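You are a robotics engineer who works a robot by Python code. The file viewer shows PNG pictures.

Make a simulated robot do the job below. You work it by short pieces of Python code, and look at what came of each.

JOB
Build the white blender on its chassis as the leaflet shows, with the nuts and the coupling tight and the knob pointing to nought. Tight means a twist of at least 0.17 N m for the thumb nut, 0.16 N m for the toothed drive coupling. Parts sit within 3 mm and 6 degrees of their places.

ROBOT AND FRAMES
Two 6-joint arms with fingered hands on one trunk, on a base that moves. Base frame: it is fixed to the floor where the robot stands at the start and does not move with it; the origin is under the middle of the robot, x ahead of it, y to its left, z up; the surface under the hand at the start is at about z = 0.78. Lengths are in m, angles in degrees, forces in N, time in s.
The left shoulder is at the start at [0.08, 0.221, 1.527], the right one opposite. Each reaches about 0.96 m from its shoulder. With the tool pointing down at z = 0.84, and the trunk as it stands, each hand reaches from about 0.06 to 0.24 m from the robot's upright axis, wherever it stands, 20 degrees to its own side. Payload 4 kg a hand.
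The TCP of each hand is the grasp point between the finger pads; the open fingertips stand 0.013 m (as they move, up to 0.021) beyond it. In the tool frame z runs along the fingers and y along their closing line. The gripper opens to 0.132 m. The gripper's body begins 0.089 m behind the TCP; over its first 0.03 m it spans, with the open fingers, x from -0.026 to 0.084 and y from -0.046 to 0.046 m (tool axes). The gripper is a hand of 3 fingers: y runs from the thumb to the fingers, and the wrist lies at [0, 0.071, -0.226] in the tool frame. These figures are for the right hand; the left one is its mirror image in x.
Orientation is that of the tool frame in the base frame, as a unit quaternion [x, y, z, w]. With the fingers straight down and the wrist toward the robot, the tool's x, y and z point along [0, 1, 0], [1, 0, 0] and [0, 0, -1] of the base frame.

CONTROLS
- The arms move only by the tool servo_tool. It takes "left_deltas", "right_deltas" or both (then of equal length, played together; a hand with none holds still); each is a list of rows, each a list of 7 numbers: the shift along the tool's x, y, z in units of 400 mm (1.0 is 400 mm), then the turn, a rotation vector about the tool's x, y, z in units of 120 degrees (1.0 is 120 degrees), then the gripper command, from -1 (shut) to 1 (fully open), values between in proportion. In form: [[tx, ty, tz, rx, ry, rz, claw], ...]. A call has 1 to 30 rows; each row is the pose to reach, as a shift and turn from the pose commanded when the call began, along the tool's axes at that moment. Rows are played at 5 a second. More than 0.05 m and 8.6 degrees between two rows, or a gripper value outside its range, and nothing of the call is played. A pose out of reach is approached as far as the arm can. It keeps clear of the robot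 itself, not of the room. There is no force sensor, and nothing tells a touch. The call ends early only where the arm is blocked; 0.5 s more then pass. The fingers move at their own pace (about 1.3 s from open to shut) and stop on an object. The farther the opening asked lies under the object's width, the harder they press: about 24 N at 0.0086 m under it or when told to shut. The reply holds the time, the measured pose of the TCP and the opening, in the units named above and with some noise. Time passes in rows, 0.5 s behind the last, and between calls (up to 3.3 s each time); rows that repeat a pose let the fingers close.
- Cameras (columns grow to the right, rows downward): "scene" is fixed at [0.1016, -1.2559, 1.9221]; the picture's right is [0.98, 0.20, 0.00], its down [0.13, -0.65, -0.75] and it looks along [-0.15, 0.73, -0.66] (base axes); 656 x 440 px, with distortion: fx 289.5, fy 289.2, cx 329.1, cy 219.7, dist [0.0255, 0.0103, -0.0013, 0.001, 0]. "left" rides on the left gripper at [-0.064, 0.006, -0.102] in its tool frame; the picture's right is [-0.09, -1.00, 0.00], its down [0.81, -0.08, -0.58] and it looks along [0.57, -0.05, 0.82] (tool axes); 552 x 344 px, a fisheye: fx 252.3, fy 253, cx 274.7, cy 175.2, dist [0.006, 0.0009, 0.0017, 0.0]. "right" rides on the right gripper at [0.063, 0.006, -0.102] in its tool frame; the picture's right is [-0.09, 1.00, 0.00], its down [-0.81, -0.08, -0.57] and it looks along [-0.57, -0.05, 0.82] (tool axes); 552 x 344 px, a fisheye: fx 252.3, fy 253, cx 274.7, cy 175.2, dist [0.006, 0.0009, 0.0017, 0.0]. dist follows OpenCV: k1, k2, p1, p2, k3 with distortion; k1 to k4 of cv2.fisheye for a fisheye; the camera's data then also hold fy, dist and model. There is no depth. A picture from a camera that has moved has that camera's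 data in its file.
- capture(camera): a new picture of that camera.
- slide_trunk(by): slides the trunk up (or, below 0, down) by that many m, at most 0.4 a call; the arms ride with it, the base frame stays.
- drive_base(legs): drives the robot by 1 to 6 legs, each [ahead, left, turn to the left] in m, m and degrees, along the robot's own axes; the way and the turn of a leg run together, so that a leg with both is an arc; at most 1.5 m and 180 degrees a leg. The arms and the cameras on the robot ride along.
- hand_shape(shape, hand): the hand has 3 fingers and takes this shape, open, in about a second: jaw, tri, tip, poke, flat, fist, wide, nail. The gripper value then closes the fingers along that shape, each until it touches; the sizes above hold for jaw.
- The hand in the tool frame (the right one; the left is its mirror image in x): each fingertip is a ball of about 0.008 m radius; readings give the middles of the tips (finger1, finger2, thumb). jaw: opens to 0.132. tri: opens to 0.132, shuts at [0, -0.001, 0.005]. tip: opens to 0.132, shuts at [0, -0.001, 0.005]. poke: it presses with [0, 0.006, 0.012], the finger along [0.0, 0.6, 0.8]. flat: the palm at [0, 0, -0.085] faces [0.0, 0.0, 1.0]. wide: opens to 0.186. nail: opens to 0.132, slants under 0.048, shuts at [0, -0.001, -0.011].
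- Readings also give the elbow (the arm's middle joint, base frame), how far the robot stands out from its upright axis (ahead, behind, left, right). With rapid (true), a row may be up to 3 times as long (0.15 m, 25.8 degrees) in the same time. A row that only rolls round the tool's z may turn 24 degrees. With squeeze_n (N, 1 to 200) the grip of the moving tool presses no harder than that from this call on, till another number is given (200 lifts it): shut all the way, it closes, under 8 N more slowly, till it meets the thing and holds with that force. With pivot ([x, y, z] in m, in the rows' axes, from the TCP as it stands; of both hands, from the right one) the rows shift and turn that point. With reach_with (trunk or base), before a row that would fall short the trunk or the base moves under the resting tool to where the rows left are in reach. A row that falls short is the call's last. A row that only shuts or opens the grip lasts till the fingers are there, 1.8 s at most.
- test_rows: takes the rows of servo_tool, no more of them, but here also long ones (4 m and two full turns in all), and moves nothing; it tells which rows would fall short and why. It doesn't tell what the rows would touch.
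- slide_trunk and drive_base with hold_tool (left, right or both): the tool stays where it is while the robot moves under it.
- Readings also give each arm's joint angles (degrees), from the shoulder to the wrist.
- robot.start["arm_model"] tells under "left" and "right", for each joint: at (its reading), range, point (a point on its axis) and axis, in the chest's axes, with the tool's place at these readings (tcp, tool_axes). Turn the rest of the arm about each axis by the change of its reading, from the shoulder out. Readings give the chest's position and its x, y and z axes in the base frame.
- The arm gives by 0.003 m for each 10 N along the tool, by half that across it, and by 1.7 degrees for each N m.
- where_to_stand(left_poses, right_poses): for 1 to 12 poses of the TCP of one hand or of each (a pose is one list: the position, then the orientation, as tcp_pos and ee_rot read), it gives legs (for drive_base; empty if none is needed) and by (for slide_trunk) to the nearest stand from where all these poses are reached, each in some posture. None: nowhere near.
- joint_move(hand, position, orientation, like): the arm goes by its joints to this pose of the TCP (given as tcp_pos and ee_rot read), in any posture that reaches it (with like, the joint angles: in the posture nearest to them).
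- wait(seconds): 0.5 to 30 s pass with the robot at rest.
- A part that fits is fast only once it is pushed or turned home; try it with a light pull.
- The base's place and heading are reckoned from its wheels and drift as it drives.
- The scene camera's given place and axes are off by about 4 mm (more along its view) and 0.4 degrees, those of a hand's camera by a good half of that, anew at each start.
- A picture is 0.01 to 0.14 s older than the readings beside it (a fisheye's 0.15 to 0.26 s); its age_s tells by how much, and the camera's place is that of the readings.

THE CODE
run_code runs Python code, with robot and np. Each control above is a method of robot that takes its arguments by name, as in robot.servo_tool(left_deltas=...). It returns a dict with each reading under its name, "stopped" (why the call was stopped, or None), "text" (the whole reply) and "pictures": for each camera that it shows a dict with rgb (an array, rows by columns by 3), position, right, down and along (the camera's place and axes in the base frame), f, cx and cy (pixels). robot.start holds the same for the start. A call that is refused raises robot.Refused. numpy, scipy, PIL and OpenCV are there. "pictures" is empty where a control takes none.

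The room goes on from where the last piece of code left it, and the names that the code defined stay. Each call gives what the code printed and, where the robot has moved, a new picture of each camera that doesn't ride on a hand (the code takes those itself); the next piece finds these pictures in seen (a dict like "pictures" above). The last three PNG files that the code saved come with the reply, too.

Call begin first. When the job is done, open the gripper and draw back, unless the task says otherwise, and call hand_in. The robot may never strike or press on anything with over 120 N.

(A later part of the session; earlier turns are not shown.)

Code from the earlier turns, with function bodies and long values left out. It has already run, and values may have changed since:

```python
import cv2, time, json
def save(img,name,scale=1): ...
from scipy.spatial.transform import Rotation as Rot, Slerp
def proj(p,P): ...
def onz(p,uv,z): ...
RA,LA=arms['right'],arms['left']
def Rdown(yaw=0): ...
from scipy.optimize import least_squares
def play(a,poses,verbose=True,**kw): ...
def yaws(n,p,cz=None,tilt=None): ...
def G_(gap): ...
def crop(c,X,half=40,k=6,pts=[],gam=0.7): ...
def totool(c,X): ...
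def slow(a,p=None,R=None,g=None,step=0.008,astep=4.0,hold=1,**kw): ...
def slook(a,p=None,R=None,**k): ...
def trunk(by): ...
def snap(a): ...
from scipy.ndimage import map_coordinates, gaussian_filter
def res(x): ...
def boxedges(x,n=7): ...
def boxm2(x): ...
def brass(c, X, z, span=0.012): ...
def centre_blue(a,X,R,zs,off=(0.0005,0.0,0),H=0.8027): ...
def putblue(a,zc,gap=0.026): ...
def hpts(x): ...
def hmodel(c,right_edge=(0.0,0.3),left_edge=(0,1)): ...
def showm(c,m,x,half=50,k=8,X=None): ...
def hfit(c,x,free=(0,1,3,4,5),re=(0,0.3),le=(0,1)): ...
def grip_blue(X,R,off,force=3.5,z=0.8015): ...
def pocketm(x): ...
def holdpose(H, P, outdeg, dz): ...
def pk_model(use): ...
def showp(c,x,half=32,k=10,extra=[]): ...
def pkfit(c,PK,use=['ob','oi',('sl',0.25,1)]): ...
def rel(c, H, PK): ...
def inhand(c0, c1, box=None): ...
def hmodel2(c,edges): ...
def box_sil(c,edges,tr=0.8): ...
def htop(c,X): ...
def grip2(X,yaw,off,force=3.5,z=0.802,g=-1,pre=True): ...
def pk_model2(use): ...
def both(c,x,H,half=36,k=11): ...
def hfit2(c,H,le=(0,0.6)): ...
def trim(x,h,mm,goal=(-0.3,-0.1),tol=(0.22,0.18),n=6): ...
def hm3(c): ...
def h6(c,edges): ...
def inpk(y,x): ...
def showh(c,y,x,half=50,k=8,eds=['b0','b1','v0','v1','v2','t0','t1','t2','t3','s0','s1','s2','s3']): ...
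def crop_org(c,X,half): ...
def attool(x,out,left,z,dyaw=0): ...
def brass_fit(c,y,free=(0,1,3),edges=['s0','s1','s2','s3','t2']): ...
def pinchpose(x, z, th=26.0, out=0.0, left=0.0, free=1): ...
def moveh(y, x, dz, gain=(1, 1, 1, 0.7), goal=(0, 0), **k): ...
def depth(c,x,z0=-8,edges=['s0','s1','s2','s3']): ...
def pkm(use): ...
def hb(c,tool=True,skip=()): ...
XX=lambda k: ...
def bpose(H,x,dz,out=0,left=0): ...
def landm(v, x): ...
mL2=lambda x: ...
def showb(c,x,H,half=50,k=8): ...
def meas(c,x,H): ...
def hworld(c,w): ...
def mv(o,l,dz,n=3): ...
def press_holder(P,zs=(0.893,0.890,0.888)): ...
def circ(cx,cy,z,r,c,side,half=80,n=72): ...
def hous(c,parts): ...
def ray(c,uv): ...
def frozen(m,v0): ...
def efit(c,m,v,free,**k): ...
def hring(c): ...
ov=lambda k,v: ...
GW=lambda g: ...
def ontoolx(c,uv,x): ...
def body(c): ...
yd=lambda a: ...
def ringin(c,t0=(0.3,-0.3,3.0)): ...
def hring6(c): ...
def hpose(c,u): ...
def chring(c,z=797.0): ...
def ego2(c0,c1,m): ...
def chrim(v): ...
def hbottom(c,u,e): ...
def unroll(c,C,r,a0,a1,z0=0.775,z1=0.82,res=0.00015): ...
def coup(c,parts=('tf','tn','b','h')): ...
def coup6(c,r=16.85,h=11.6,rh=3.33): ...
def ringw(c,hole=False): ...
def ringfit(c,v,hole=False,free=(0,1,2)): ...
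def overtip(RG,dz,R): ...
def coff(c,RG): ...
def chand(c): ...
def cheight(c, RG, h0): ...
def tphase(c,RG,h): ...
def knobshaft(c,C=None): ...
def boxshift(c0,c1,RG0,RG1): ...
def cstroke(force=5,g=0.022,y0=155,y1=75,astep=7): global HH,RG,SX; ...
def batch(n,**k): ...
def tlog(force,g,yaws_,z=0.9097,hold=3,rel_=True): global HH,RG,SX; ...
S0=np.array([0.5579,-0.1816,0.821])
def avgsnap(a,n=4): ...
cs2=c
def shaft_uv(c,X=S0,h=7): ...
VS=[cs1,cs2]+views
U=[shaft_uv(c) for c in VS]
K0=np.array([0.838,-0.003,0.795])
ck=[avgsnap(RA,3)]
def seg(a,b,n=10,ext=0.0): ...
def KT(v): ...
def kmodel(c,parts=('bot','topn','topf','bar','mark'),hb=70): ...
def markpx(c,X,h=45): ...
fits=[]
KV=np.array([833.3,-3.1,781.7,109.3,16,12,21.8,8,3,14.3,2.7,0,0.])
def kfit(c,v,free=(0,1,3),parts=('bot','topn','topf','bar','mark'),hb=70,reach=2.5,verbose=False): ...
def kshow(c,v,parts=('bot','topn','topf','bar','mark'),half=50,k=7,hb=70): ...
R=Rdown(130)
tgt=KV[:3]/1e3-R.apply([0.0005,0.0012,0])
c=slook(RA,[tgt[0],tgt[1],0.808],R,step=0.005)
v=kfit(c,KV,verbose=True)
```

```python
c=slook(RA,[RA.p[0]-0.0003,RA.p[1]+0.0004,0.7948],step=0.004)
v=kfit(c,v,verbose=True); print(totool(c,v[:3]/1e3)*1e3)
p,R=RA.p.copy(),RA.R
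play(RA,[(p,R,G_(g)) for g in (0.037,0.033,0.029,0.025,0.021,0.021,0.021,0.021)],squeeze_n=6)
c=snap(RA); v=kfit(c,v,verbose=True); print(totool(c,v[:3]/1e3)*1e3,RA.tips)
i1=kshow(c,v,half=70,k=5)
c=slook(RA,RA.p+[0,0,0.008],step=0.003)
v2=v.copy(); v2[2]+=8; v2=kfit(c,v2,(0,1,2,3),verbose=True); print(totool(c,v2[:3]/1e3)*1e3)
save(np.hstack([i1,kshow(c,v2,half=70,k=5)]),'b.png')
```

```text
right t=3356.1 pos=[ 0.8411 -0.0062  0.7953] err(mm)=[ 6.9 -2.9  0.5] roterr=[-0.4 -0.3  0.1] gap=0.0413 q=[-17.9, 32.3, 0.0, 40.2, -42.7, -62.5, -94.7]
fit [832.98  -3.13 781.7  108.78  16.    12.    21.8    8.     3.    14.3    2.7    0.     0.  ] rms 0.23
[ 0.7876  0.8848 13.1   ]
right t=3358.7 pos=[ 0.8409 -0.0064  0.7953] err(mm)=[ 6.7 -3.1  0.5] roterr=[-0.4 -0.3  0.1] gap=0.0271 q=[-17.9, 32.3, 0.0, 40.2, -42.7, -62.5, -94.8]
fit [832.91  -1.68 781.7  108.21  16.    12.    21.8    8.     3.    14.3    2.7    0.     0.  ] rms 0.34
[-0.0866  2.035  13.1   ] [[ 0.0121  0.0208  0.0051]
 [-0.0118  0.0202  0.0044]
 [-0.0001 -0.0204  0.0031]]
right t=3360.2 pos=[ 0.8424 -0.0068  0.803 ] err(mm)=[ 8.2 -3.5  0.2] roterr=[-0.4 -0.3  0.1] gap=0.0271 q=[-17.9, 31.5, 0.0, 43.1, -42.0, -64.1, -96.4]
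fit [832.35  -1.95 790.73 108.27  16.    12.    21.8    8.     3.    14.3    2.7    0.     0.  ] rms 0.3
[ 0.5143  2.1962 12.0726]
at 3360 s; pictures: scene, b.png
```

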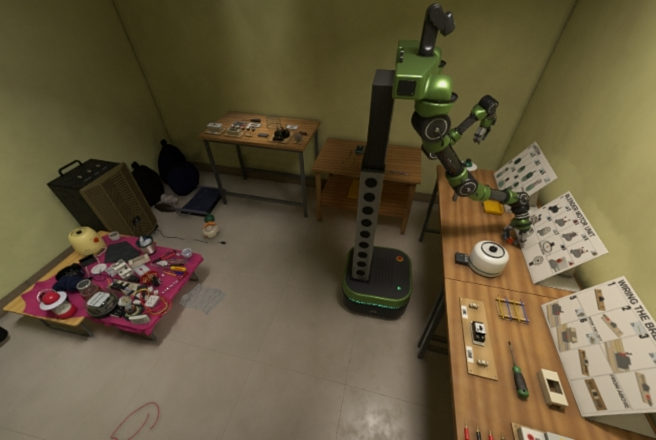

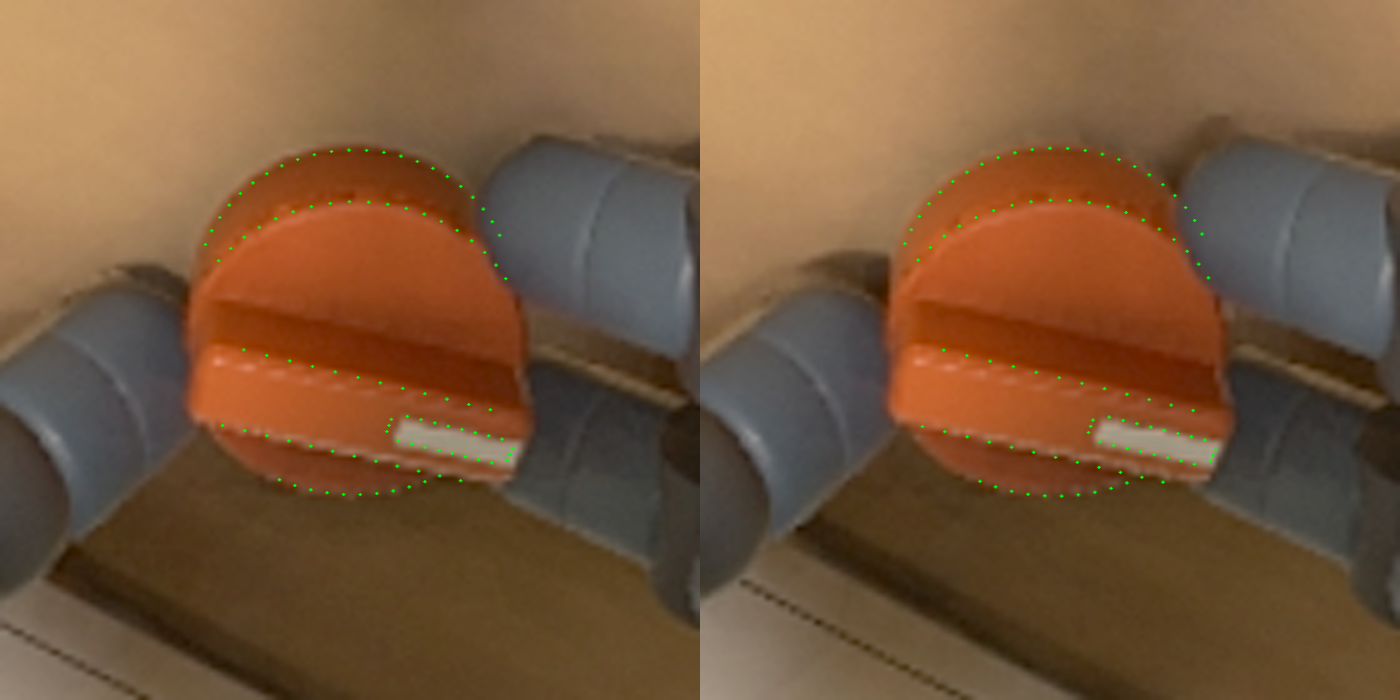

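```python
print(yaws('right',[0.66,0.02,0.795]),yaws('right',[0.66,0.02,0.83]))
slow(RA,RA.p+[-0.005,0,0.03],step=0.006)
slow(RA,[0.74,0.02,0.835],Rdown(110),step=0.012)
c=slook(RA,[0.66,0.02,0.825],Rdown(65),step=0.012)
save(c['rgb'],'a.png',2)
```

```text
[[-180, -170], [-150, -30], [70, 170]] [[-180, -170], [-150, -50], [90, 170]]
right t=3362.2 pos=[ 0.8372 -0.0054  0.8331] err(mm)=[ 8.  -2.1  0.3] roterr=[-0.5 -0.3  0.1] gap=0.027 q=[-18.1, 27.8, 0.0, 54.6, -39.9, -70.1, -101.7]
right t=3364.9 pos=[0.7462 0.0169 0.8355] err(mm)=[ 6.2 -3.1  0.5] roterr=[-0.5 -0.1  0.3] gap=0.0253 q=[-24.4, 18.1, 0.0, 69.9, -40.3, -91.2, -85.3]
NOT MOVED ('fail', 11, 14, array([ -26.,   15.,   72.,  -31., -114.,  -52.]))
Traceback (most recent call last):
  File "code360", line 5, in <module>
    save(c['rgb'],'a.png',2)
         ~^^^^^^^
TypeError: 'NoneType' object is not subscriptable
at 3365 s; pictures: scene
```

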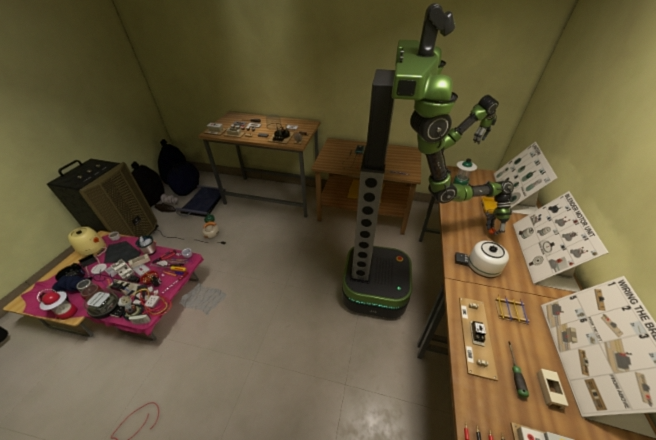

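```python
def heldguess(c,rel,dth):
    v=KV.copy(); v[:3]=(c['cp']+c['cR'].apply(np.array(rel)/1e3))*1e3
    y=c['cR'].apply([0,1,0]); v[3]=np.degrees(np.arctan2(y[1],y[0]))+dth; return v
c=slook(RA,[0.68,0.02,0.806],Rdown(92),step=0.010)
v=heldguess(c,[0.3,2.1,12.6],-21.7)
v=kfit(c,v,(0,1,3),hb=45,verbose=True); v=kfit(c,v,(0,1,2,3,11,12),hb=45,verbose=True); print(totool(c,v[:3]/1e3)*1e3,RA.tips)
save(kshow(c,v,half=70,k=6,hb=45),'b.png')
```

```text
right t=3367.1 pos=[0.687  0.0176 0.8055] err(mm)=[ 7.  -2.4 -0.5] roterr=[-0.3 -0.1 -0.1] gap=0.0253 q=[-27.0, 13.5, 0.0, 71.2, -36.8, -101.7, -66.9]
fit [679.44  21.98 793.4   69.08  16.    12.    21.8    8.     3.    14.3    2.7    0.     0.  ] rms 0.28
fit [679.3   21.42 793.68  67.7   16.    12.    21.8    8.     3.    14.3    2.7   -2.13  -0.02] rms 0.25
[ 0.6508  1.4405 12.3228] [[ 0.0121  0.0208  0.0051]
 [-0.0123  0.0194  0.005 ]
 [ 0.0003 -0.0216  0.004 ]]
at 3367 s; pictures: scene, b.png
```

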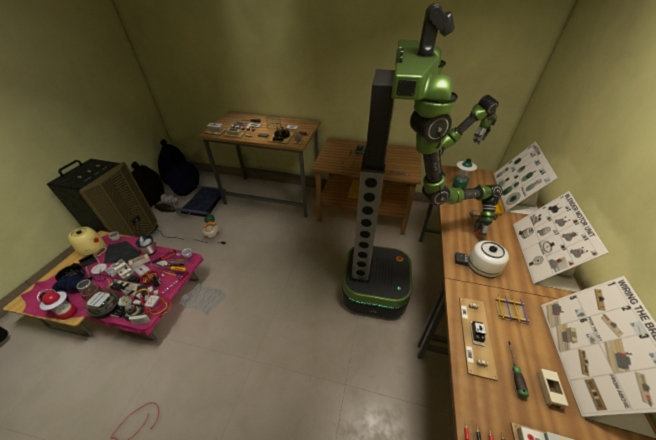

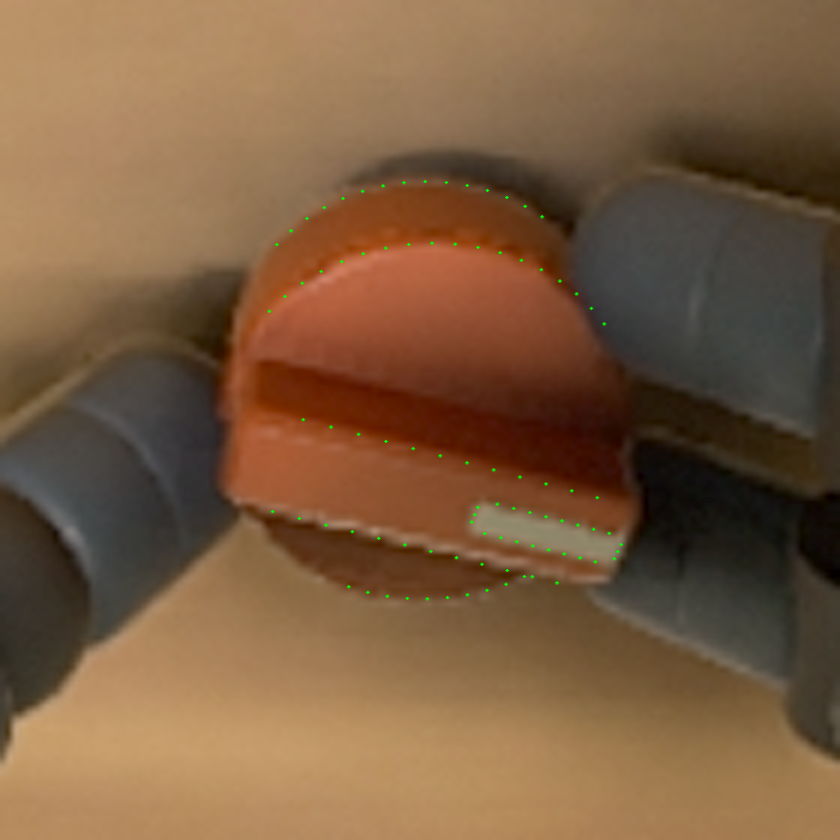

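```python
slow(RA,[0.68,0.02,0.7945],step=0.003,hold=2)
p,R=RA.p.copy(),RA.R
play(RA,[(p,R,G_(g)) for g in (0.025,0.029,0.033,0.038,0.042,0.042,0.042)])
c=snap(RA); v=heldguess(c,[0.5,1.6,12.8],-23.5); v[2]=781.7
v=kfit(c,v,verbose=True,hb=55); i1=kshow(c,v,half=70,k=5); K1=v.copy()
slow(RA,RA.p+[0,0,0.02],step=0.005)
yw=K1[3]+90; R=Rdown(yw); tgt=K1[:3]/1e3-R.apply([0.0005,0.0012,0]); print(yw,tgt)
c=slook(RA,[tgt[0],tgt[1],0.815],R,astep=6)
v=kfit(c,K1,verbose=True); print(totool(c,v[:3]/1e3)*1e3)
save(np.hstack([i1,kshow(c,v,half=70,k=5)]),'b.png')
```

```text
right t=3368.9 pos=[0.688  0.0174 0.7954] err(mm)=[ 8.  -2.6  0.9] roterr=[-0.3 -0.1 -0.1] gap=0.0253 q=[-26.8, 14.0, 0.0, 68.8, -36.6, -100.1, -65.9]
right t=3370.9 pos=[0.688  0.0173 0.7955] err(mm)=[ 8.  -2.7  1. ] roterr=[-0.3 -0.1 -0.1] gap=0.0422 q=[-26.8, 14.0, 0.0, 68.8, -36.6, -100.1, -65.9]
fit [679.07  21.96 781.7   68.36  16.    12.    21.8    8.     3.    14.3    2.7    0.     0.  ] rms 0.23
right t=3372.6 pos=[0.6881 0.0176 0.8143] err(mm)=[ 8.1 -2.4 -0.2] roterr=[-0.3 -0.1 -0.1] gap=0.0422 q=[-26.9, 13.2, 0.0, 73.1, -37.0, -103.0, -68.0]
158.36452541445863 [0.6804 0.022  0.7817]
right t=3376.1 pos=[0.6883 0.0193 0.8156] err(mm)=[ 7.9 -2.7  0.6] roterr=[-0.2  0.1  0. ] gap=0.0422 q=[-25.4, 1.1, 0.0, 88.3, -32.0, -63.8, -125.1]
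fit [678.54  21.41 781.7   71.04  16.    12.    21.8    8.     3.    14.3    2.7    0.     0.  ] rms 0.2
[ 1.2062  1.4872 33.3   ]
at 3376 s; pictures: scene, b.png
```

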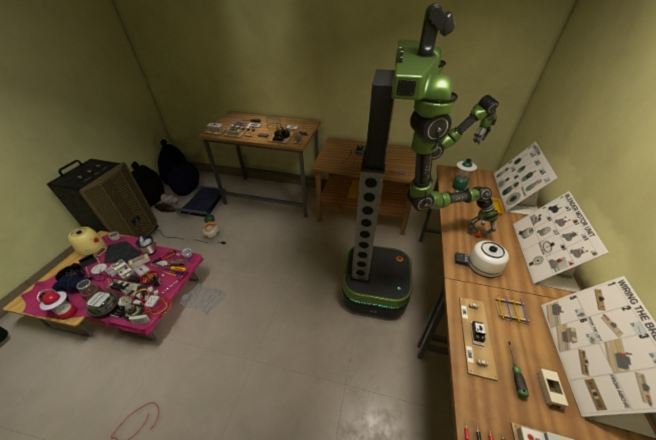

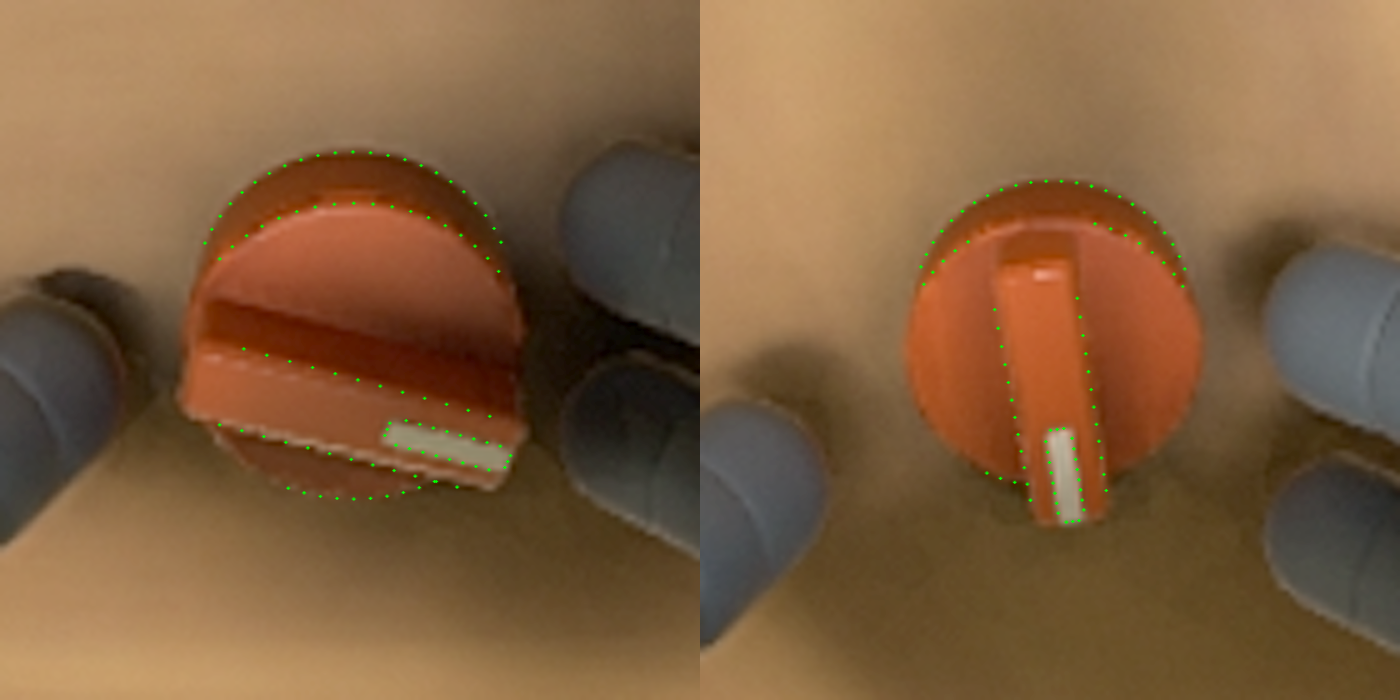

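```python
K1=v.copy(); R=Rdown(160); tgt=K1[:3]/1e3-R.apply([0.0003,0.0015,0])
c=slook(RA,[tgt[0],tgt[1],0.7953],R,step=0.004)
v=kfit(c,K1,verbose=True); print(totool(c,v[:3]/1e3)*1e3)
p,R=RA.p.copy(),RA.R
play(RA,[(p,R,G_(g)) for g in (0.037,0.033,0.029,0.025,0.021,0.021,0.021,0.021)],squeeze_n=7)
c=snap(RA); v=kfit(c,v,verbose=True,hb=45); print(totool(c,v[:3]/1e3)*1e3,RA.tips)
i1=kshow(c,v,half=70,k=5,hb=45)
c=slook(RA,RA.p+[0,0,0.012],step=0.003)
v2=v.copy(); v2[2]+=12; v2=kfit(c,v2,(0,1,2,3),verbose=True,hb=45); print(totool(c,v2[:3]/1e3)*1e3)
save(np.hstack([i1,kshow(c,v2,half=70,k=5,hb=45)]),'b.png')
```

```text
right t=3378.2 pos=[0.6869 0.0179 0.7973] err(mm)=[ 6.9 -3.3  2. ] roterr=[-0.6  0.  -0. ] gap=0.0422 q=[-25.3, 1.1, 0.0, 85.1, -32.4, -60.1, -124.7]
fit [679.25  21.62 781.7   70.32  16.    12.    21.8    8.     3.    14.3    2.7    0.     0.  ] rms 0.21
[-0.1446  0.9076 13.6   ]
right t=3381.3 pos=[0.6886 0.0192 0.7969] err(mm)=[ 8.6 -2.   1.6] roterr=[-0.6  0.  -0. ] gap=0.0259 q=[-25.3, 1.3, 0.0, 84.9, -32.4, -60.1, -124.7]
fit [677.81  21.53 781.7   58.43  16.    12.    21.8    8.     3.    14.3    2.7    0.     0.  ] rms 0.35
[ 0.4298  2.2286 13.6   ] [[ 0.0119  0.0219  0.0052]
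 [-0.0117  0.0205  0.0055]
 [ 0.0002 -0.0201  0.0028]]
right t=3383.1 pos=[0.688  0.0179 0.8072] err(mm)=[ 8.  -3.3 -0.1] roterr=[-0.6  0.  -0. ] gap=0.0258 q=[-25.2, 1.0, 0.0, 87.1, -31.8, -61.6, -125.9]
fit [678.17  22.33 791.28  58.41  16.    12.    21.8    8.     3.    14.3    2.7    0.     0.  ] rms 0.38
[-0.4462  2.1588 16.0179]
at 3383 s; pictures: scene, b.png
```

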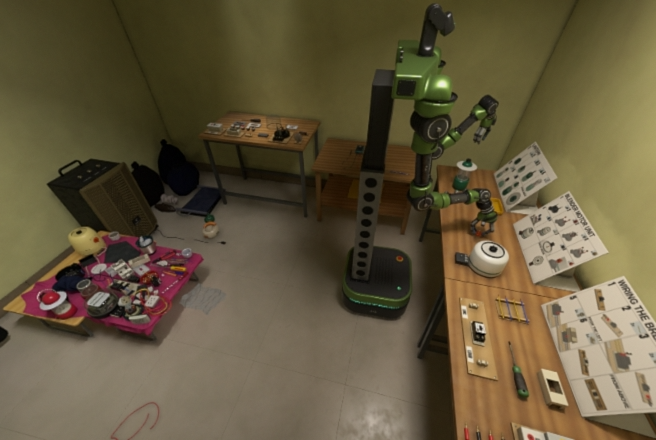

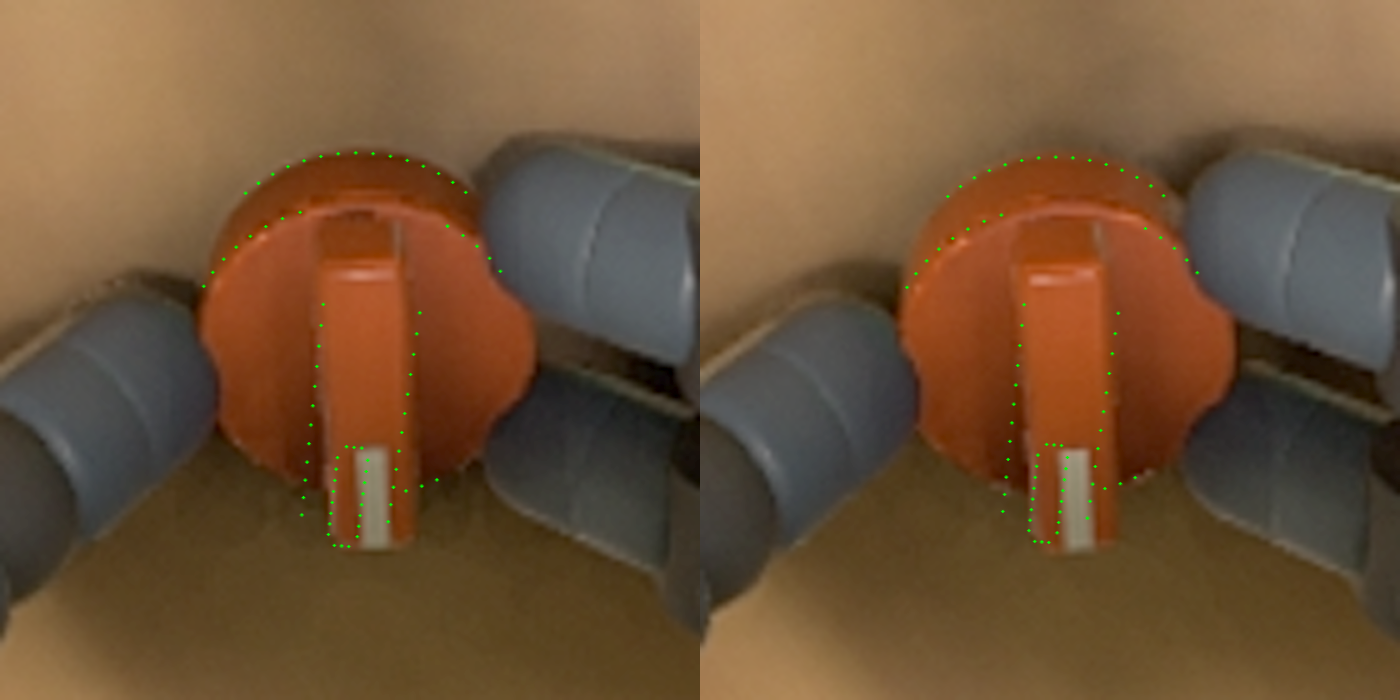

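```python
c=avgsnap(RA,3)
def kmodel2(c,hb=50,mark=True,bar=True,xl=-13):
    # for the knob held with its bar along the tool's x; skips the parts that the fingers hide
    def m(v):
        T,Rk=KT(v); R,h1,h2,w,s0,s1,wm=v[4:11]
        a=np.linspace(-180,180,90,endpoint=False); C=np.c_[np.cos(np.radians(a)),np.sin(np.radians(a)),0*a]*R
        out=[(T(C),(np.abs(a)>180-hb)&~((a>0)&(a<142)))]
        top=((a>-150)&(a<-112))|((a>-66)&(a<-38))|((a>82)&(a<98))|((a>145)&(a<158))
        out.append((T(C+[0,0,h1]),top))
        if bar:
            for sg in (1,-1):
                P,k=seg([-13,sg*w/2,h2],[13,sg*w/2,h2],12); out.append((T(P),k))
        if mark:
            for sg in (1,-1):
                P,k=seg([s0,sg*wm/2,h2],[s1,sg*wm/2,h2],10); out.append((T(P),k))
            for s_ in (s0,s1):
                P,k=seg([s_,-wm/2,h2],[s_,wm/2,h2],3); out.append((T(P),k))
        return out
    return m
v=heldguess(c,[0.3,2.4,13.6],-91)
m=kmodel2(c); i0=showm(c,m,v,50,7,v[:3]/1e3+[0,0,0.011])
uv,w=markpx(c,v[:3]/1e3+[0,0,0.011]); P=onz(c,uv,(v[2]+21.8)/1e3)*1e3; mm=(P*w[:,None]).sum(0)/w.sum(); print('mark',totool(c,mm/1e3)*1e3)
v=efit(c,kmodel2(c,bar=False),v,[0,1,3],reach=2.0); v=efit(c,kmodel2(c,bar=False),v,[0,1,2,3],reach=1.5); print(totool(c,v[:3]/1e3)*1e3)
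v=efit(c,kmodel2(c),v,[0,1,2,3,11,12],reach=1.2); print(totool(c,v[:3]/1e3)*1e3)
save(np.hstack([i0,showm(c,m,v,50,7,v[:3]/1e3+[0,0,0.011])]),'b.png')
```

```text
mark [-6.9586  3.1925 -8.2   ]
fit [677.01  21.62 793.7   70.56  16.    12.    21.8    8.     3.    14.3    2.7    0.     0.  ] rms 0.24
fit [676.95  21.54 793.88  70.49  16.    12.    21.8    8.     3.    14.3    2.7    0.     0.  ] rms 0.18
[ 0.7152  3.0337 13.4216]
fit [677.2   21.61 793.64  69.46  16.    12.    21.8    8.     3.    14.3    2.7   -0.11  -0.92] rms 0.14
[ 0.57    2.8227 13.6577]
at 3383 s; pictures: b.png
```

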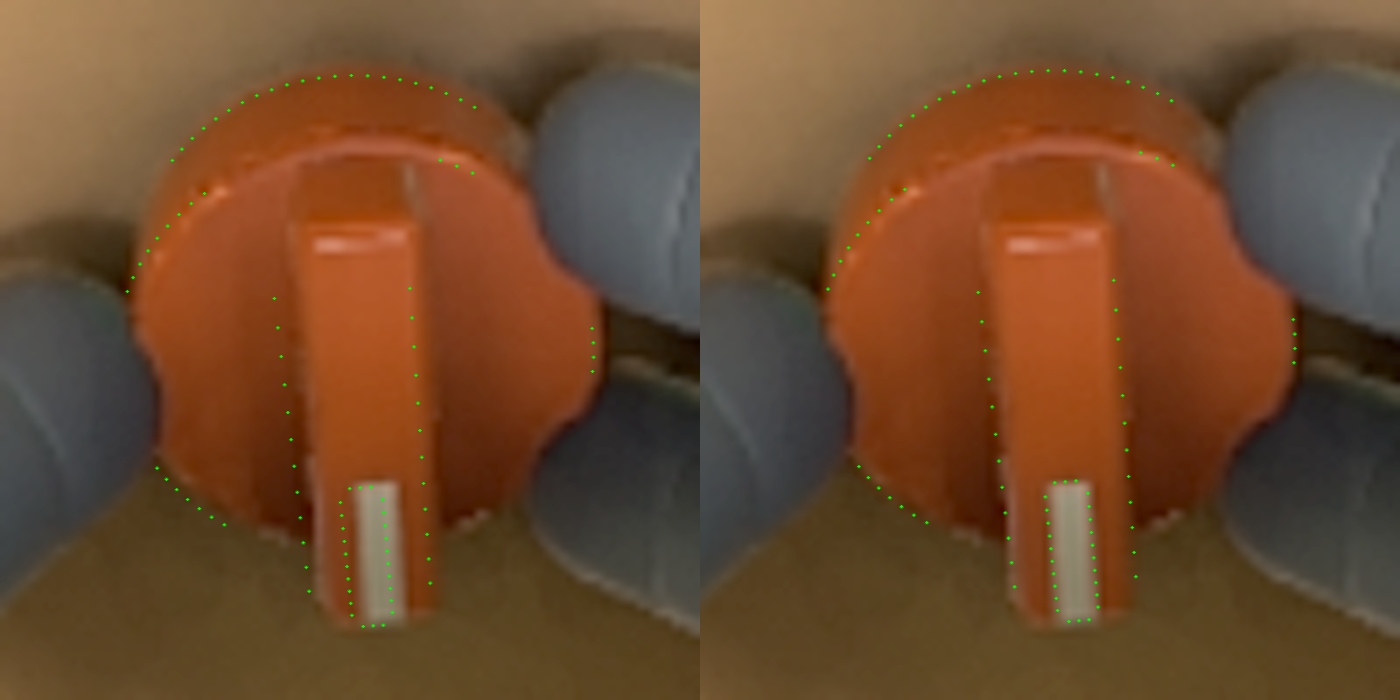

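```python
KREL=np.array([0.6,2.85,13.6]); KTH=-90.3
# box model about the shaft: v = sx,sy,heading,dz, xn (near top edge), yl, yr, xb (near bottom edge)
def bmodel(xs=(-19,-6),parts='tblr'):
    def m(v):
        Rb=Rot.from_euler('z',v[2],degrees=True); T=lambda P:(Rb.apply(np.asarray(P,float))+[v[0],v[1],v[3]])/1e3
        out=[]
        if 't' in parts: P,k=seg([v[4],-26,812.0],[v[4],26,812.0],20); out.append((T(P),k))
        if 'b' in parts: P,k=seg([v[7],-25,782.2],[v[7],25,782.2],20); out.append((T(P),k))
        if 'l' in parts: P,k=seg([xs[0],v[5],811.5],[xs[1],v[5],811.5],10); out.append((T(P),k))
        if 'r' in parts: P,k=seg([xs[0],v[6],811.5],[xs[1],v[6],811.5],10); out.append((T(P),k))
        return out
    return m
ims=[];BF=[]
for c,u in zip(VS,U):
    s_=onz(c,u[0],0.8211)*1e3
    v=np.array([s_[0],s_[1],-5.9,0,-22,29,-29,-22.])
    v=efit(c,bmodel((-20,20)),v,[2,4,5,6,7],reach=3.0,verbose=False); v=efit(c,bmodel((-20,20)),v,[2,4,5,6,7],reach=1.5); BF.append(v)
    ims.append(showm(c,bmodel((-20,20)),v,70,4,S0))
save(np.hstack(ims[:3]),'b.png')
```

```text
fit [ 559.25 -182.82   -6.07    0.    -22.83   29.21  -28.77  -23.11] rms 0.17
fit [ 558.37 -182.86   -5.89    0.    -22.78   29.16  -28.37  -22.74] rms 0.19
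fit [ 558.51 -183.24   -6.29    0.    -22.64   30.27  -28.21  -23.01] rms 0.15
fit [ 556.92 -183.14   -5.64    0.    -22.51   28.44  -28.76  -22.44] rms 0.14
fit [ 558.81 -182.72   -5.68    0.    -22.62   28.02  -29.22  -22.32] rms 0.1
at 3383 s; pictures: b.png
```

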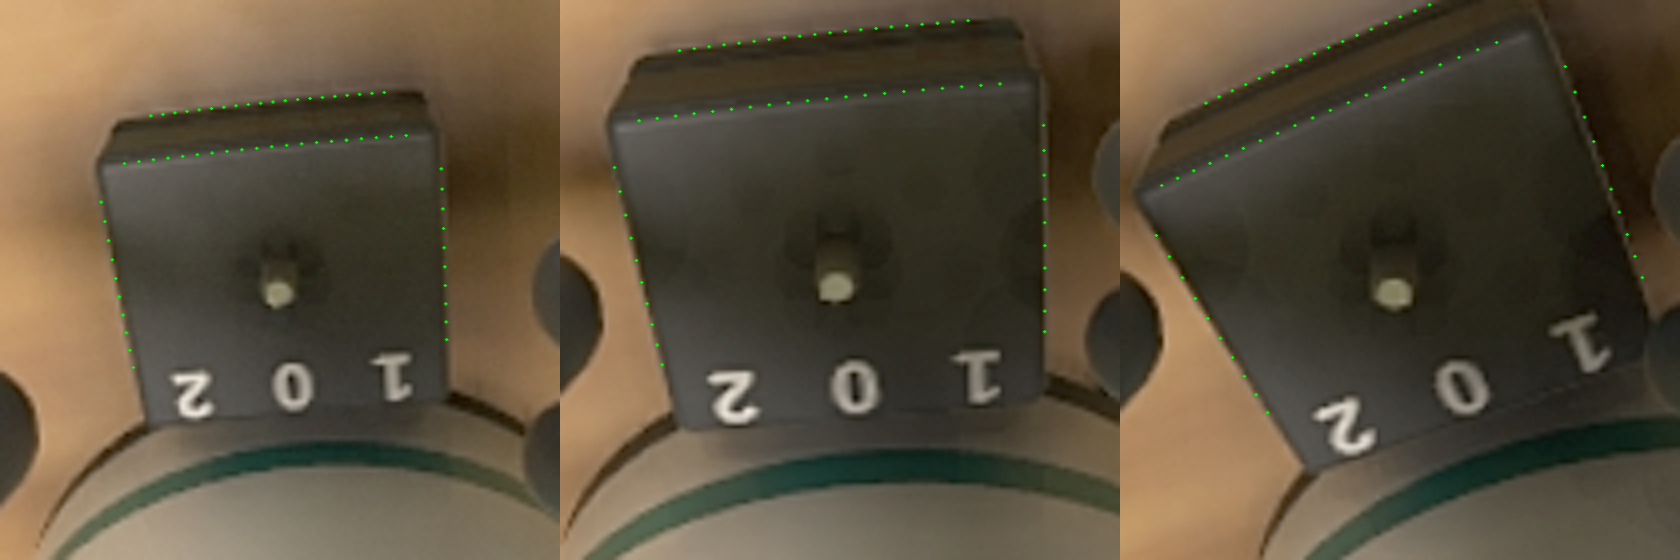

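```python
def digit_uv(c,P,hw=5.5,hl=5.5):
    # brightness centroid of a digit, taken in the plane of the box top
    g=np.linspace(-1,1,45); X,Y=np.meshgrid(g*hl,g*hw); Rb=Rot.from_euler('z',-5.9,degrees=True)
    Q=Rb.apply(np.c_[X.ravel(),Y.ravel(),0*X.ravel()])+P; uv=proj(c,Q/1e3)
    val=map_coordinates(c['rgb'][...,2].astype(float),[uv[:,1],uv[:,0]],order=1)
    lo=np.percentile(val,40); hi=np.percentile(val,98); w=np.clip((val-lo)/(hi-lo)-0.35,0,0.4)
    m=(Q*w[:,None]).sum(0)/w.sum(); return proj(c,m/1e3),m
Rb=Rot.from_euler('z',-5.9,degrees=True)
DU=[];ims=[]
for c,v in zip(VS,BF):
    row_=[]
    for dy in (18,0,-18):
        P=Rb.apply([23,dy,0])+[v[0],v[1],812.5]
        for _ in range(2): uv,P=digit_uv(c,P,5.5,5.2)
        row_.append(uv); print(Rb.inv().apply(P-[v[0],v[1],0])[:2].round(2),end=' ')
    print(); DU.append(row_)
def resj(x):
    zt=x[0]; D=x[1:7].reshape(3,2); r=[]
    for i,c in enumerate(VS):
        o=x[7+3*i:10+3*i]
        r.append(proj(c,(o+[0,0,zt])/1e3)-U[i][0])
        for k in range(3): r.append(proj(c,(o+Rb.apply([D[k,0],D[k,1],0]))/1e3)-DU[i][k])
        r.append([(o[2]-812.5)*0.3])
    return np.concatenate(r)
x0=np.r_[9,23,18,23,0,23,-18,np.tile([558,-183,812.5],5)]
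s=least_squares(resj,x0); print(s.x[:7].round(2),s.x[7:].reshape(5,3).round(2),np.sqrt(np.mean(s.fun**2)))
SJ=s.x.copy()
save(np.hstack([crop(c,S0,45,5,[((o+np.array([[0,0,0],[0,0,SJ[0]]]))/1e3,(0,255,0)),((o+Rb.apply(np.c_[SJ[1:7].reshape(3,2),[0,0,0]]))/1e3,(255,0,0))],gam=0.55) for c,o in list(zip(VS,SJ[7:].reshape(5,3)))[1:4]]),'b.png')
```

```text
[22.76 19.08] [23.09  0.19] [ 22.85 -18.6 ] 
[22.68 19.1 ] [23.24  0.14] [ 22.83 -18.37] 
[23.53 19.03] [23.53  0.1 ] [ 22.84 -18.46] 
[22.76 18.85] [23.86 -0.12] [ 23.28 -18.61] 
[22.84 18.42] [23.37 -0.16] [ 23.25 -18.72] 
[  9.28  23.33  18.9   23.82   0.01  23.4  -18.57] [[ 558.74 -182.68  812.49]
 [ 557.97 -182.69  812.33]
 [ 558.08 -183.    812.81]
 [ 556.48 -183.17  812.74]
 [ 558.68 -182.85  812.15]] 0.1924064741440492
at 3383 s; pictures: b.png
```

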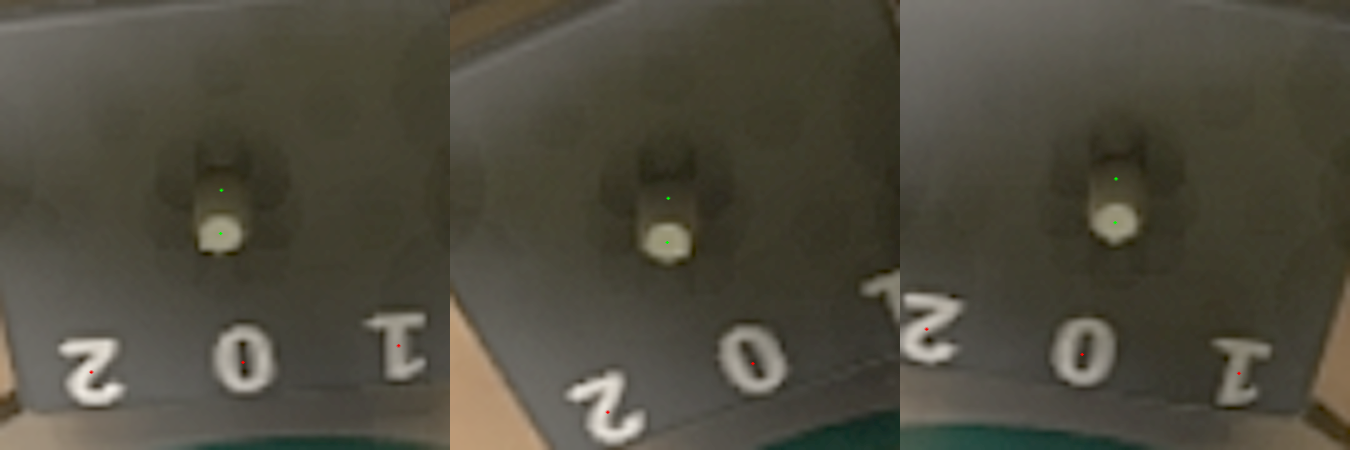

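```python
o=SJ[10:13]
BV=np.array([o[0],o[1],-5.9,o[2]-812.5,-22.4,29,-28.5,-22.4])
BV=efit(cs2,bmodel((-20,-4)),BV,[4,5,6,7],reach=1.5)
slow(RA,[0.66,0.02,0.825],Rdown(140),step=0.008)
trunk(0.06)
slow(RA,[0.57,-0.04,0.885],Rdown(100),step=0.012)
YK=-5.9-KTH; R=Rdown(YK); tgt=np.array([0.5582,-0.1828,0.86])-R.apply(KREL/1e3); print(YK,tgt)
c=slook(RA,[tgt[0],tgt[1],0.880],R,step=0.012)
save(c['rgb'],'a.png',2)
```

```text
fit [ 557.97 -182.69   -5.9    -0.17  -22.3    29.62  -28.59  -22.28] rms 0.09
right t=3384.9 pos=[0.667  0.0172 0.8256] err(mm)=[ 7.  -2.8  0.6] roterr=[-0.6  0.1  0.1] gap=0.0258 q=[-28.4, 1.0, 0.0, 90.0, -38.2, -77.5, -107.5]
right t=3386.2 pos=[0.6679 0.0181 0.8851] err(mm)=[ 7.9 -1.9  0.1] roterr=[-0.4 -0.3  0.1] gap=0.0258 q=[-28.6, 0.9, 0.0, 90.2, -38.4, -77.3, -107.2]
left t=3386.2 pos=[0.6741 0.5062 1.1708] err(mm)=[-5.9  6.2  0.8] roterr=[0.1 0.3 0.2] gap=0.0456 q=[20.1, 14.1, 0.0, 125.4, -18.2, -102.2, -162.1]
[0.1937, 0.0999, 1.5171] [-0.77, 0.07]
right t=3389.0 pos=[ 0.5783 -0.042   0.8848] err(mm)=[ 8.3 -2.  -0.2] roterr=[-0.4 -0.2  0.1] gap=0.0258 q=[-27.1, -8.1, 0.0, 99.4, -39.3, -102.0, -77.5]
84.39999999999999 [ 0.5585 -0.1857  0.8736]
right t=3392.4 pos=[ 0.5653 -0.1881  0.8817] err(mm)=[ 6.8 -2.4  1.7] roterr=[-0.6 -0.1 -0.1] gap=0.0259 q=[-0.9, -12.3, 0.0, 102.6, -40.3, -94.5, -84.9]
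at 3392 s; pictures: scene, a.png
```

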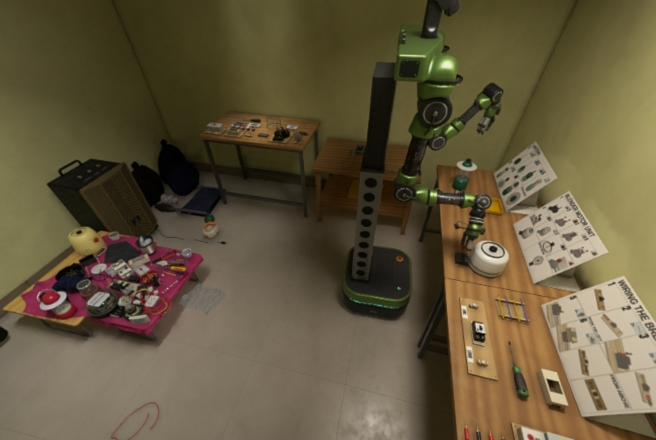

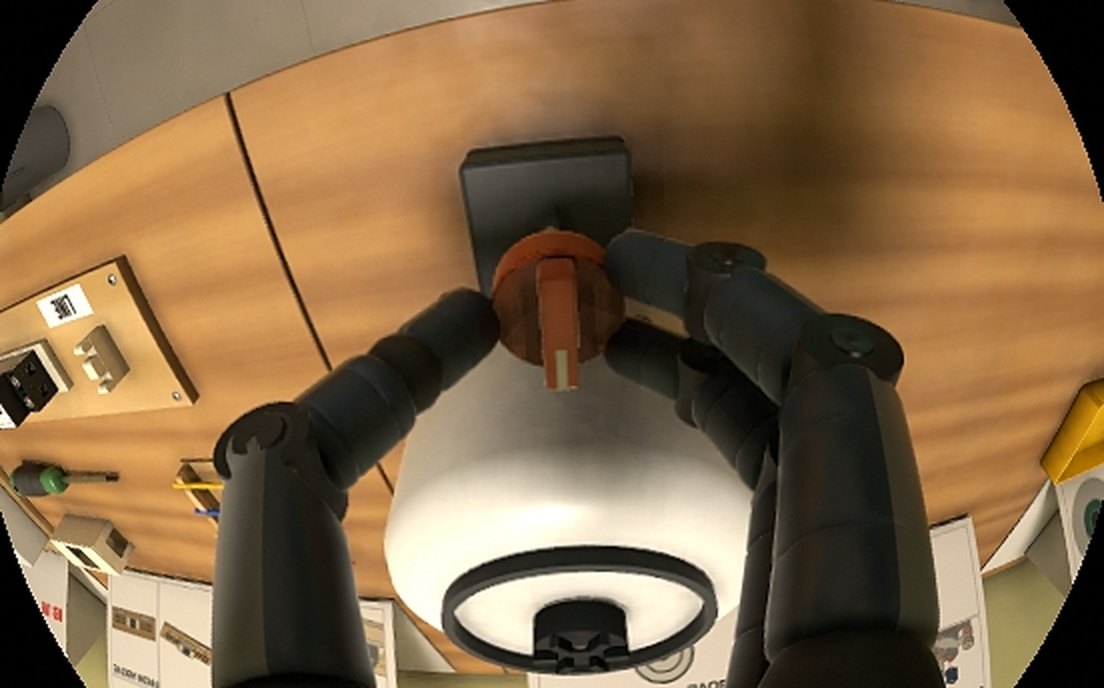

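```python
def bmodel(xs=(-20,-4),parts='tblrv',xl=None):
    def m(v):
        Rb=Rot.from_euler('z',v[2],degrees=True); T=lambda P:(Rb.apply(np.asarray(P,float))+[v[0],v[1],v[3]])/1e3
        out=[]
        if 't' in parts: P,k=seg([v[4],-26,812.0],[v[4],26,812.0],20); out.append((T(P),k))
        if 'b' in parts: P,k=seg([v[7],-25,782.2],[v[7],25,782.2],20); out.append((T(P),k))
        if 'l' in parts: P,k=seg([xs[0],v[5],811.5],[xs[1] if xl is None else xl,v[5],811.5],6); out.append((T(P),k))
        if 'r' in parts: P,k=seg([xs[0],v[6],811.5],[xs[1],v[6],811.5],10); out.append((T(P),k))
        if 'v' in parts:
            for y in v[8:10]: P,k=seg([-21.5,y,786],[-21.5,y,809],8); out.append((T(P),k))
        return out
    return m
BV=np.r_[BV[:8],29,-29]
BV=efit(cs2,bmodel(),BV,[4,5,6,7,8,9],reach=2)
i0=showm(cs2,bmodel(),BV,70,5,S0)
c=slook(RA,[RA.p[0],RA.p[1],0.842],step=0.006); c=avgsnap(RA,3)
def both(c,b=None,parts='tbrv',fz=True):
    b=BV.copy() if b is None else b.copy()
    bm=bmodel((-20,-6),parts)
    b=efit(c,bm,b,[0,1,2],reach=3,verbose=False); b=efit(c,bm,b,[0,1,2,3] if fz else [0,1,2],reach=1.5,verbose=False)
    v=heldguess(c,KREL,KTH); v=efit(c,kmodel2(c,bar=False),v,[0,1,2,3],reach=1.8,verbose=False); v=efit(c,kmodel2(c),v,[0,1,2,3,11,12],reach=1.2,verbose=False)
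    print('box',b[:4].round(2),'knob',v[[0,1,2,3,11,12]].round(2),'rel',(totool(c,v[:3]/1e3)*1e3).round(2),'| d',(v[:2]-b[:2]).round(2),'h',round(v[2]-812.5-b[3],2),'dth',round(v[3]-b[2],1))
    im=crop(c,S0,70,5,[(np.vstack([P[k] for P,k in bm(b)]),(0,255,0)),(np.vstack([P[k] for P,k in kmodel2(c)(v)]),(0,255,255))],gam=0.6)
    return b,v,im
b,v,im=both(c); save(np.hstack([i0,im]),'b.png')
```

```text
fit [ 557.97 -182.69   -5.9    -0.17  -22.3    29.61  -28.6   -22.28   29.15  -29.64] rms 0.22
right t=3394.7 pos=[ 0.5669 -0.1888  0.8445] err(mm)=[ 8.4 -3.1  2.5] roterr=[-0.6 -0.1 -0.1] gap=0.025 q=[-0.7, -11.4, 0.0, 95.5, -40.3, -89.6, -81.0]
box [ 558.43 -182.68   -5.87    0.84] knob [ 557.03 -182.99  829.01   -7.76    0.25    1.59] rel [ 1.75  2.55 12.99] | d [-1.41 -0.31] h 15.67 dth -1.9
at 3395 s; pictures: scene, b.png
```

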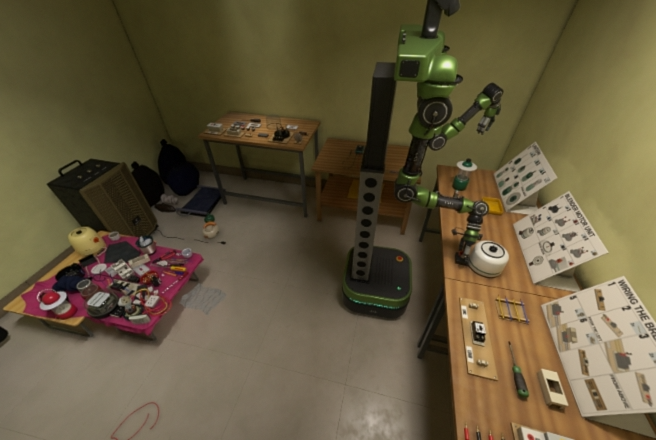

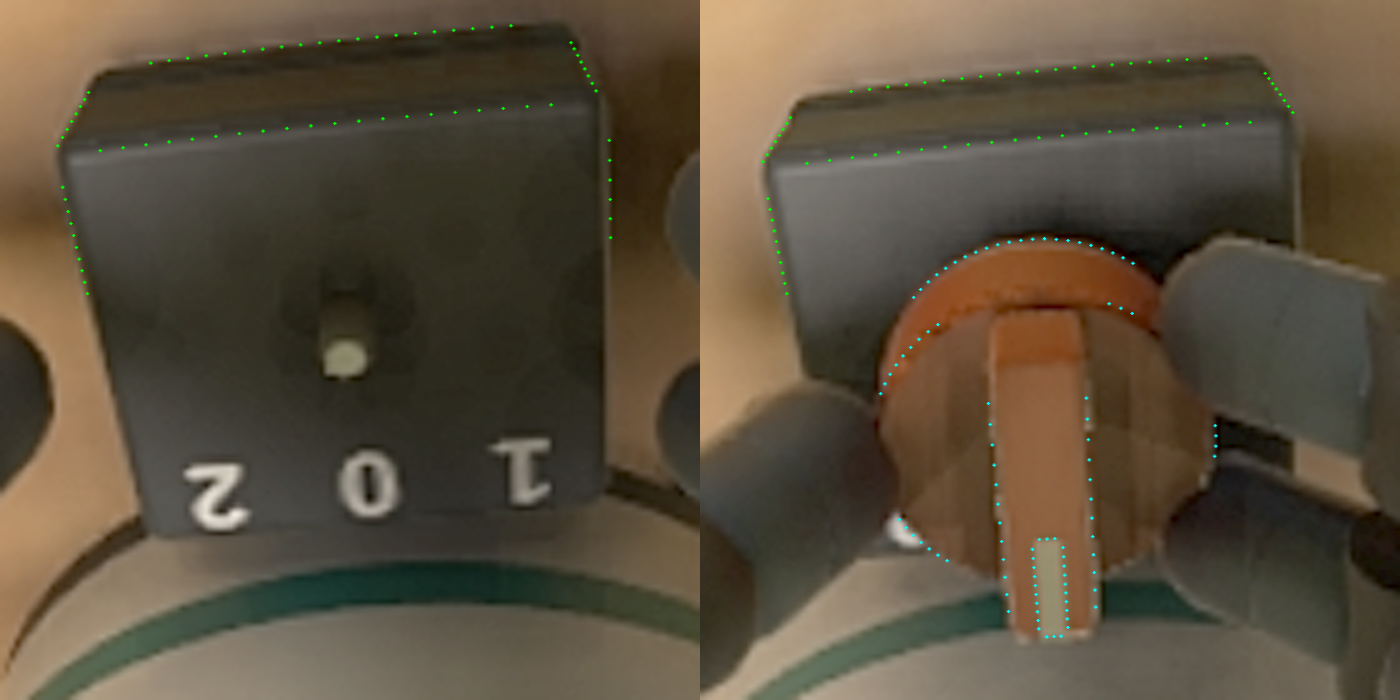

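```python
ims=[]
for z0 in (13.0,13.6,14.2):
    vv=heldguess(c,[1.2,2.6,z0],-91.5); vv=efit(c,kmodel2(c),vv,[0,1,3,11,12],reach=1.5); print(z0,(totool(c,vv[:3]/1e3)*1e3).round(2))
ims=[showm(c,kmodel2(c),v,48,7,v[:3]/1e3+[0,0,0.013]),crop(c,v[:3]/1e3+[0,0,0.013],48,7)]
save(np.hstack(ims),'b.png'); print(RA.tips)
```

```text
fit [ 557.03 -182.98  829.     -7.77   16.     12.     21.8     8.      3.     14.3     2.7     0.28    1.63] rms 0.26
13.0 [ 1.75  2.56 13.  ]
fit [ 557.26 -183.07  828.4    -7.76   16.     12.     21.8     8.      3.     14.3     2.7     0.19    1.81] rms 0.27
13.6 [ 1.51  2.49 13.6 ]
fit [ 557.5  -183.18  827.8    -7.74   16.     12.     21.8     8.      3.     14.3     2.7     0.05    1.83] rms 0.3
14.2 [ 1.26  2.4  14.2 ]
[[ 0.0115  0.0209  0.0049]
 [-0.0123  0.0205  0.0045]
 [-0.0002 -0.0209  0.0042]]
at 3395 s; pictures: b.png
```

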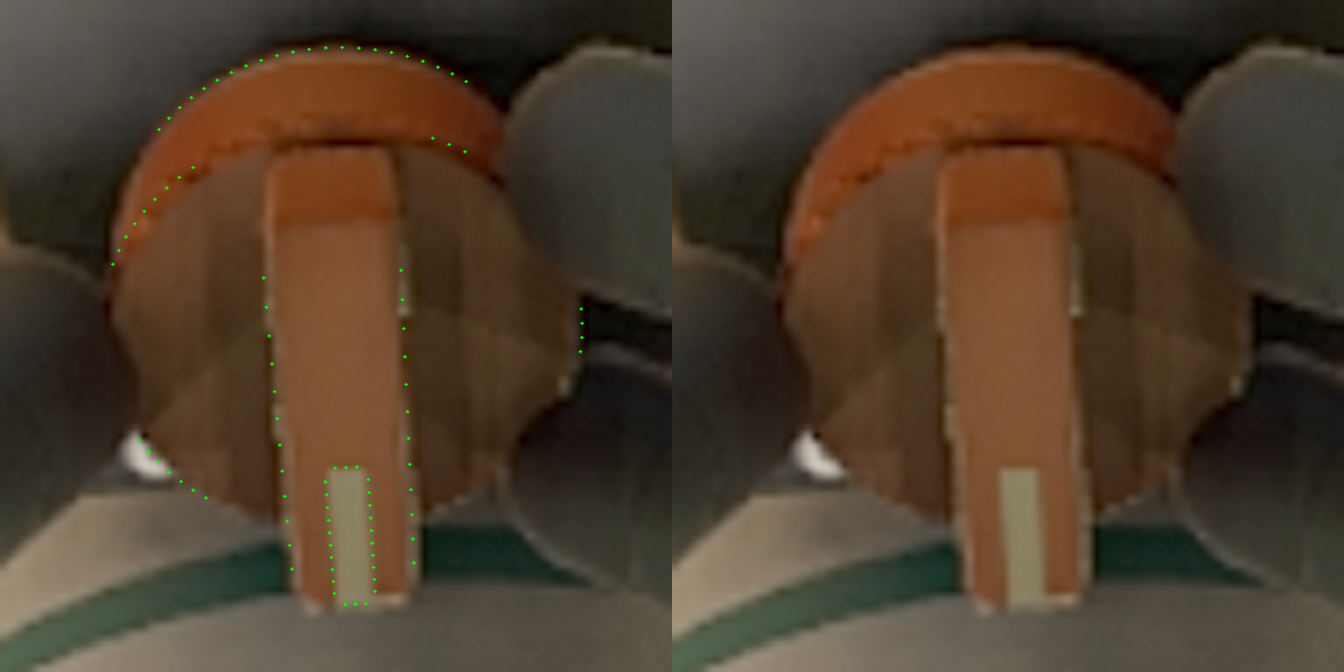

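```python
KREL=np.array([1.2,2.55,13.4]); KTH=-91.8
YK=85.8; R=Rdown(YK)
slow(RA,RA.p+[0.0011,0.0003,-0.005],R,step=0.003,hold=2); c=avgsnap(RA,3)
b,v,im=both(c); b0,_,_=both(c,fz=False); save(im,'b.png')
```

```text
right t=3396.0 pos=[ 0.5666 -0.1877  0.8383] err(mm)=[ 7.  -2.3  1.3] roterr=[-0.  -0.3 -0. ] gap=0.025 q=[-0.5, -11.5, 0.0, 94.7, -40.0, -87.7, -81.5]
box [ 558.72 -183.51   -5.79    1.86] knob [ 557.9  -182.92  824.94   -6.32   -0.57    0.35] rel [ 1.89  2.34 12.06] | d [-0.82  0.59] h 10.58 dth -0.5
box [ 559.2  -183.92   -5.66   -0.17] knob [ 557.9  -182.92  824.94   -6.32   -0.57    0.35] rel [ 1.89  2.34 12.06] | d [-1.3  1. ] h 12.61 dth -0.7
at 3396 s; pictures: scene, b.png
```

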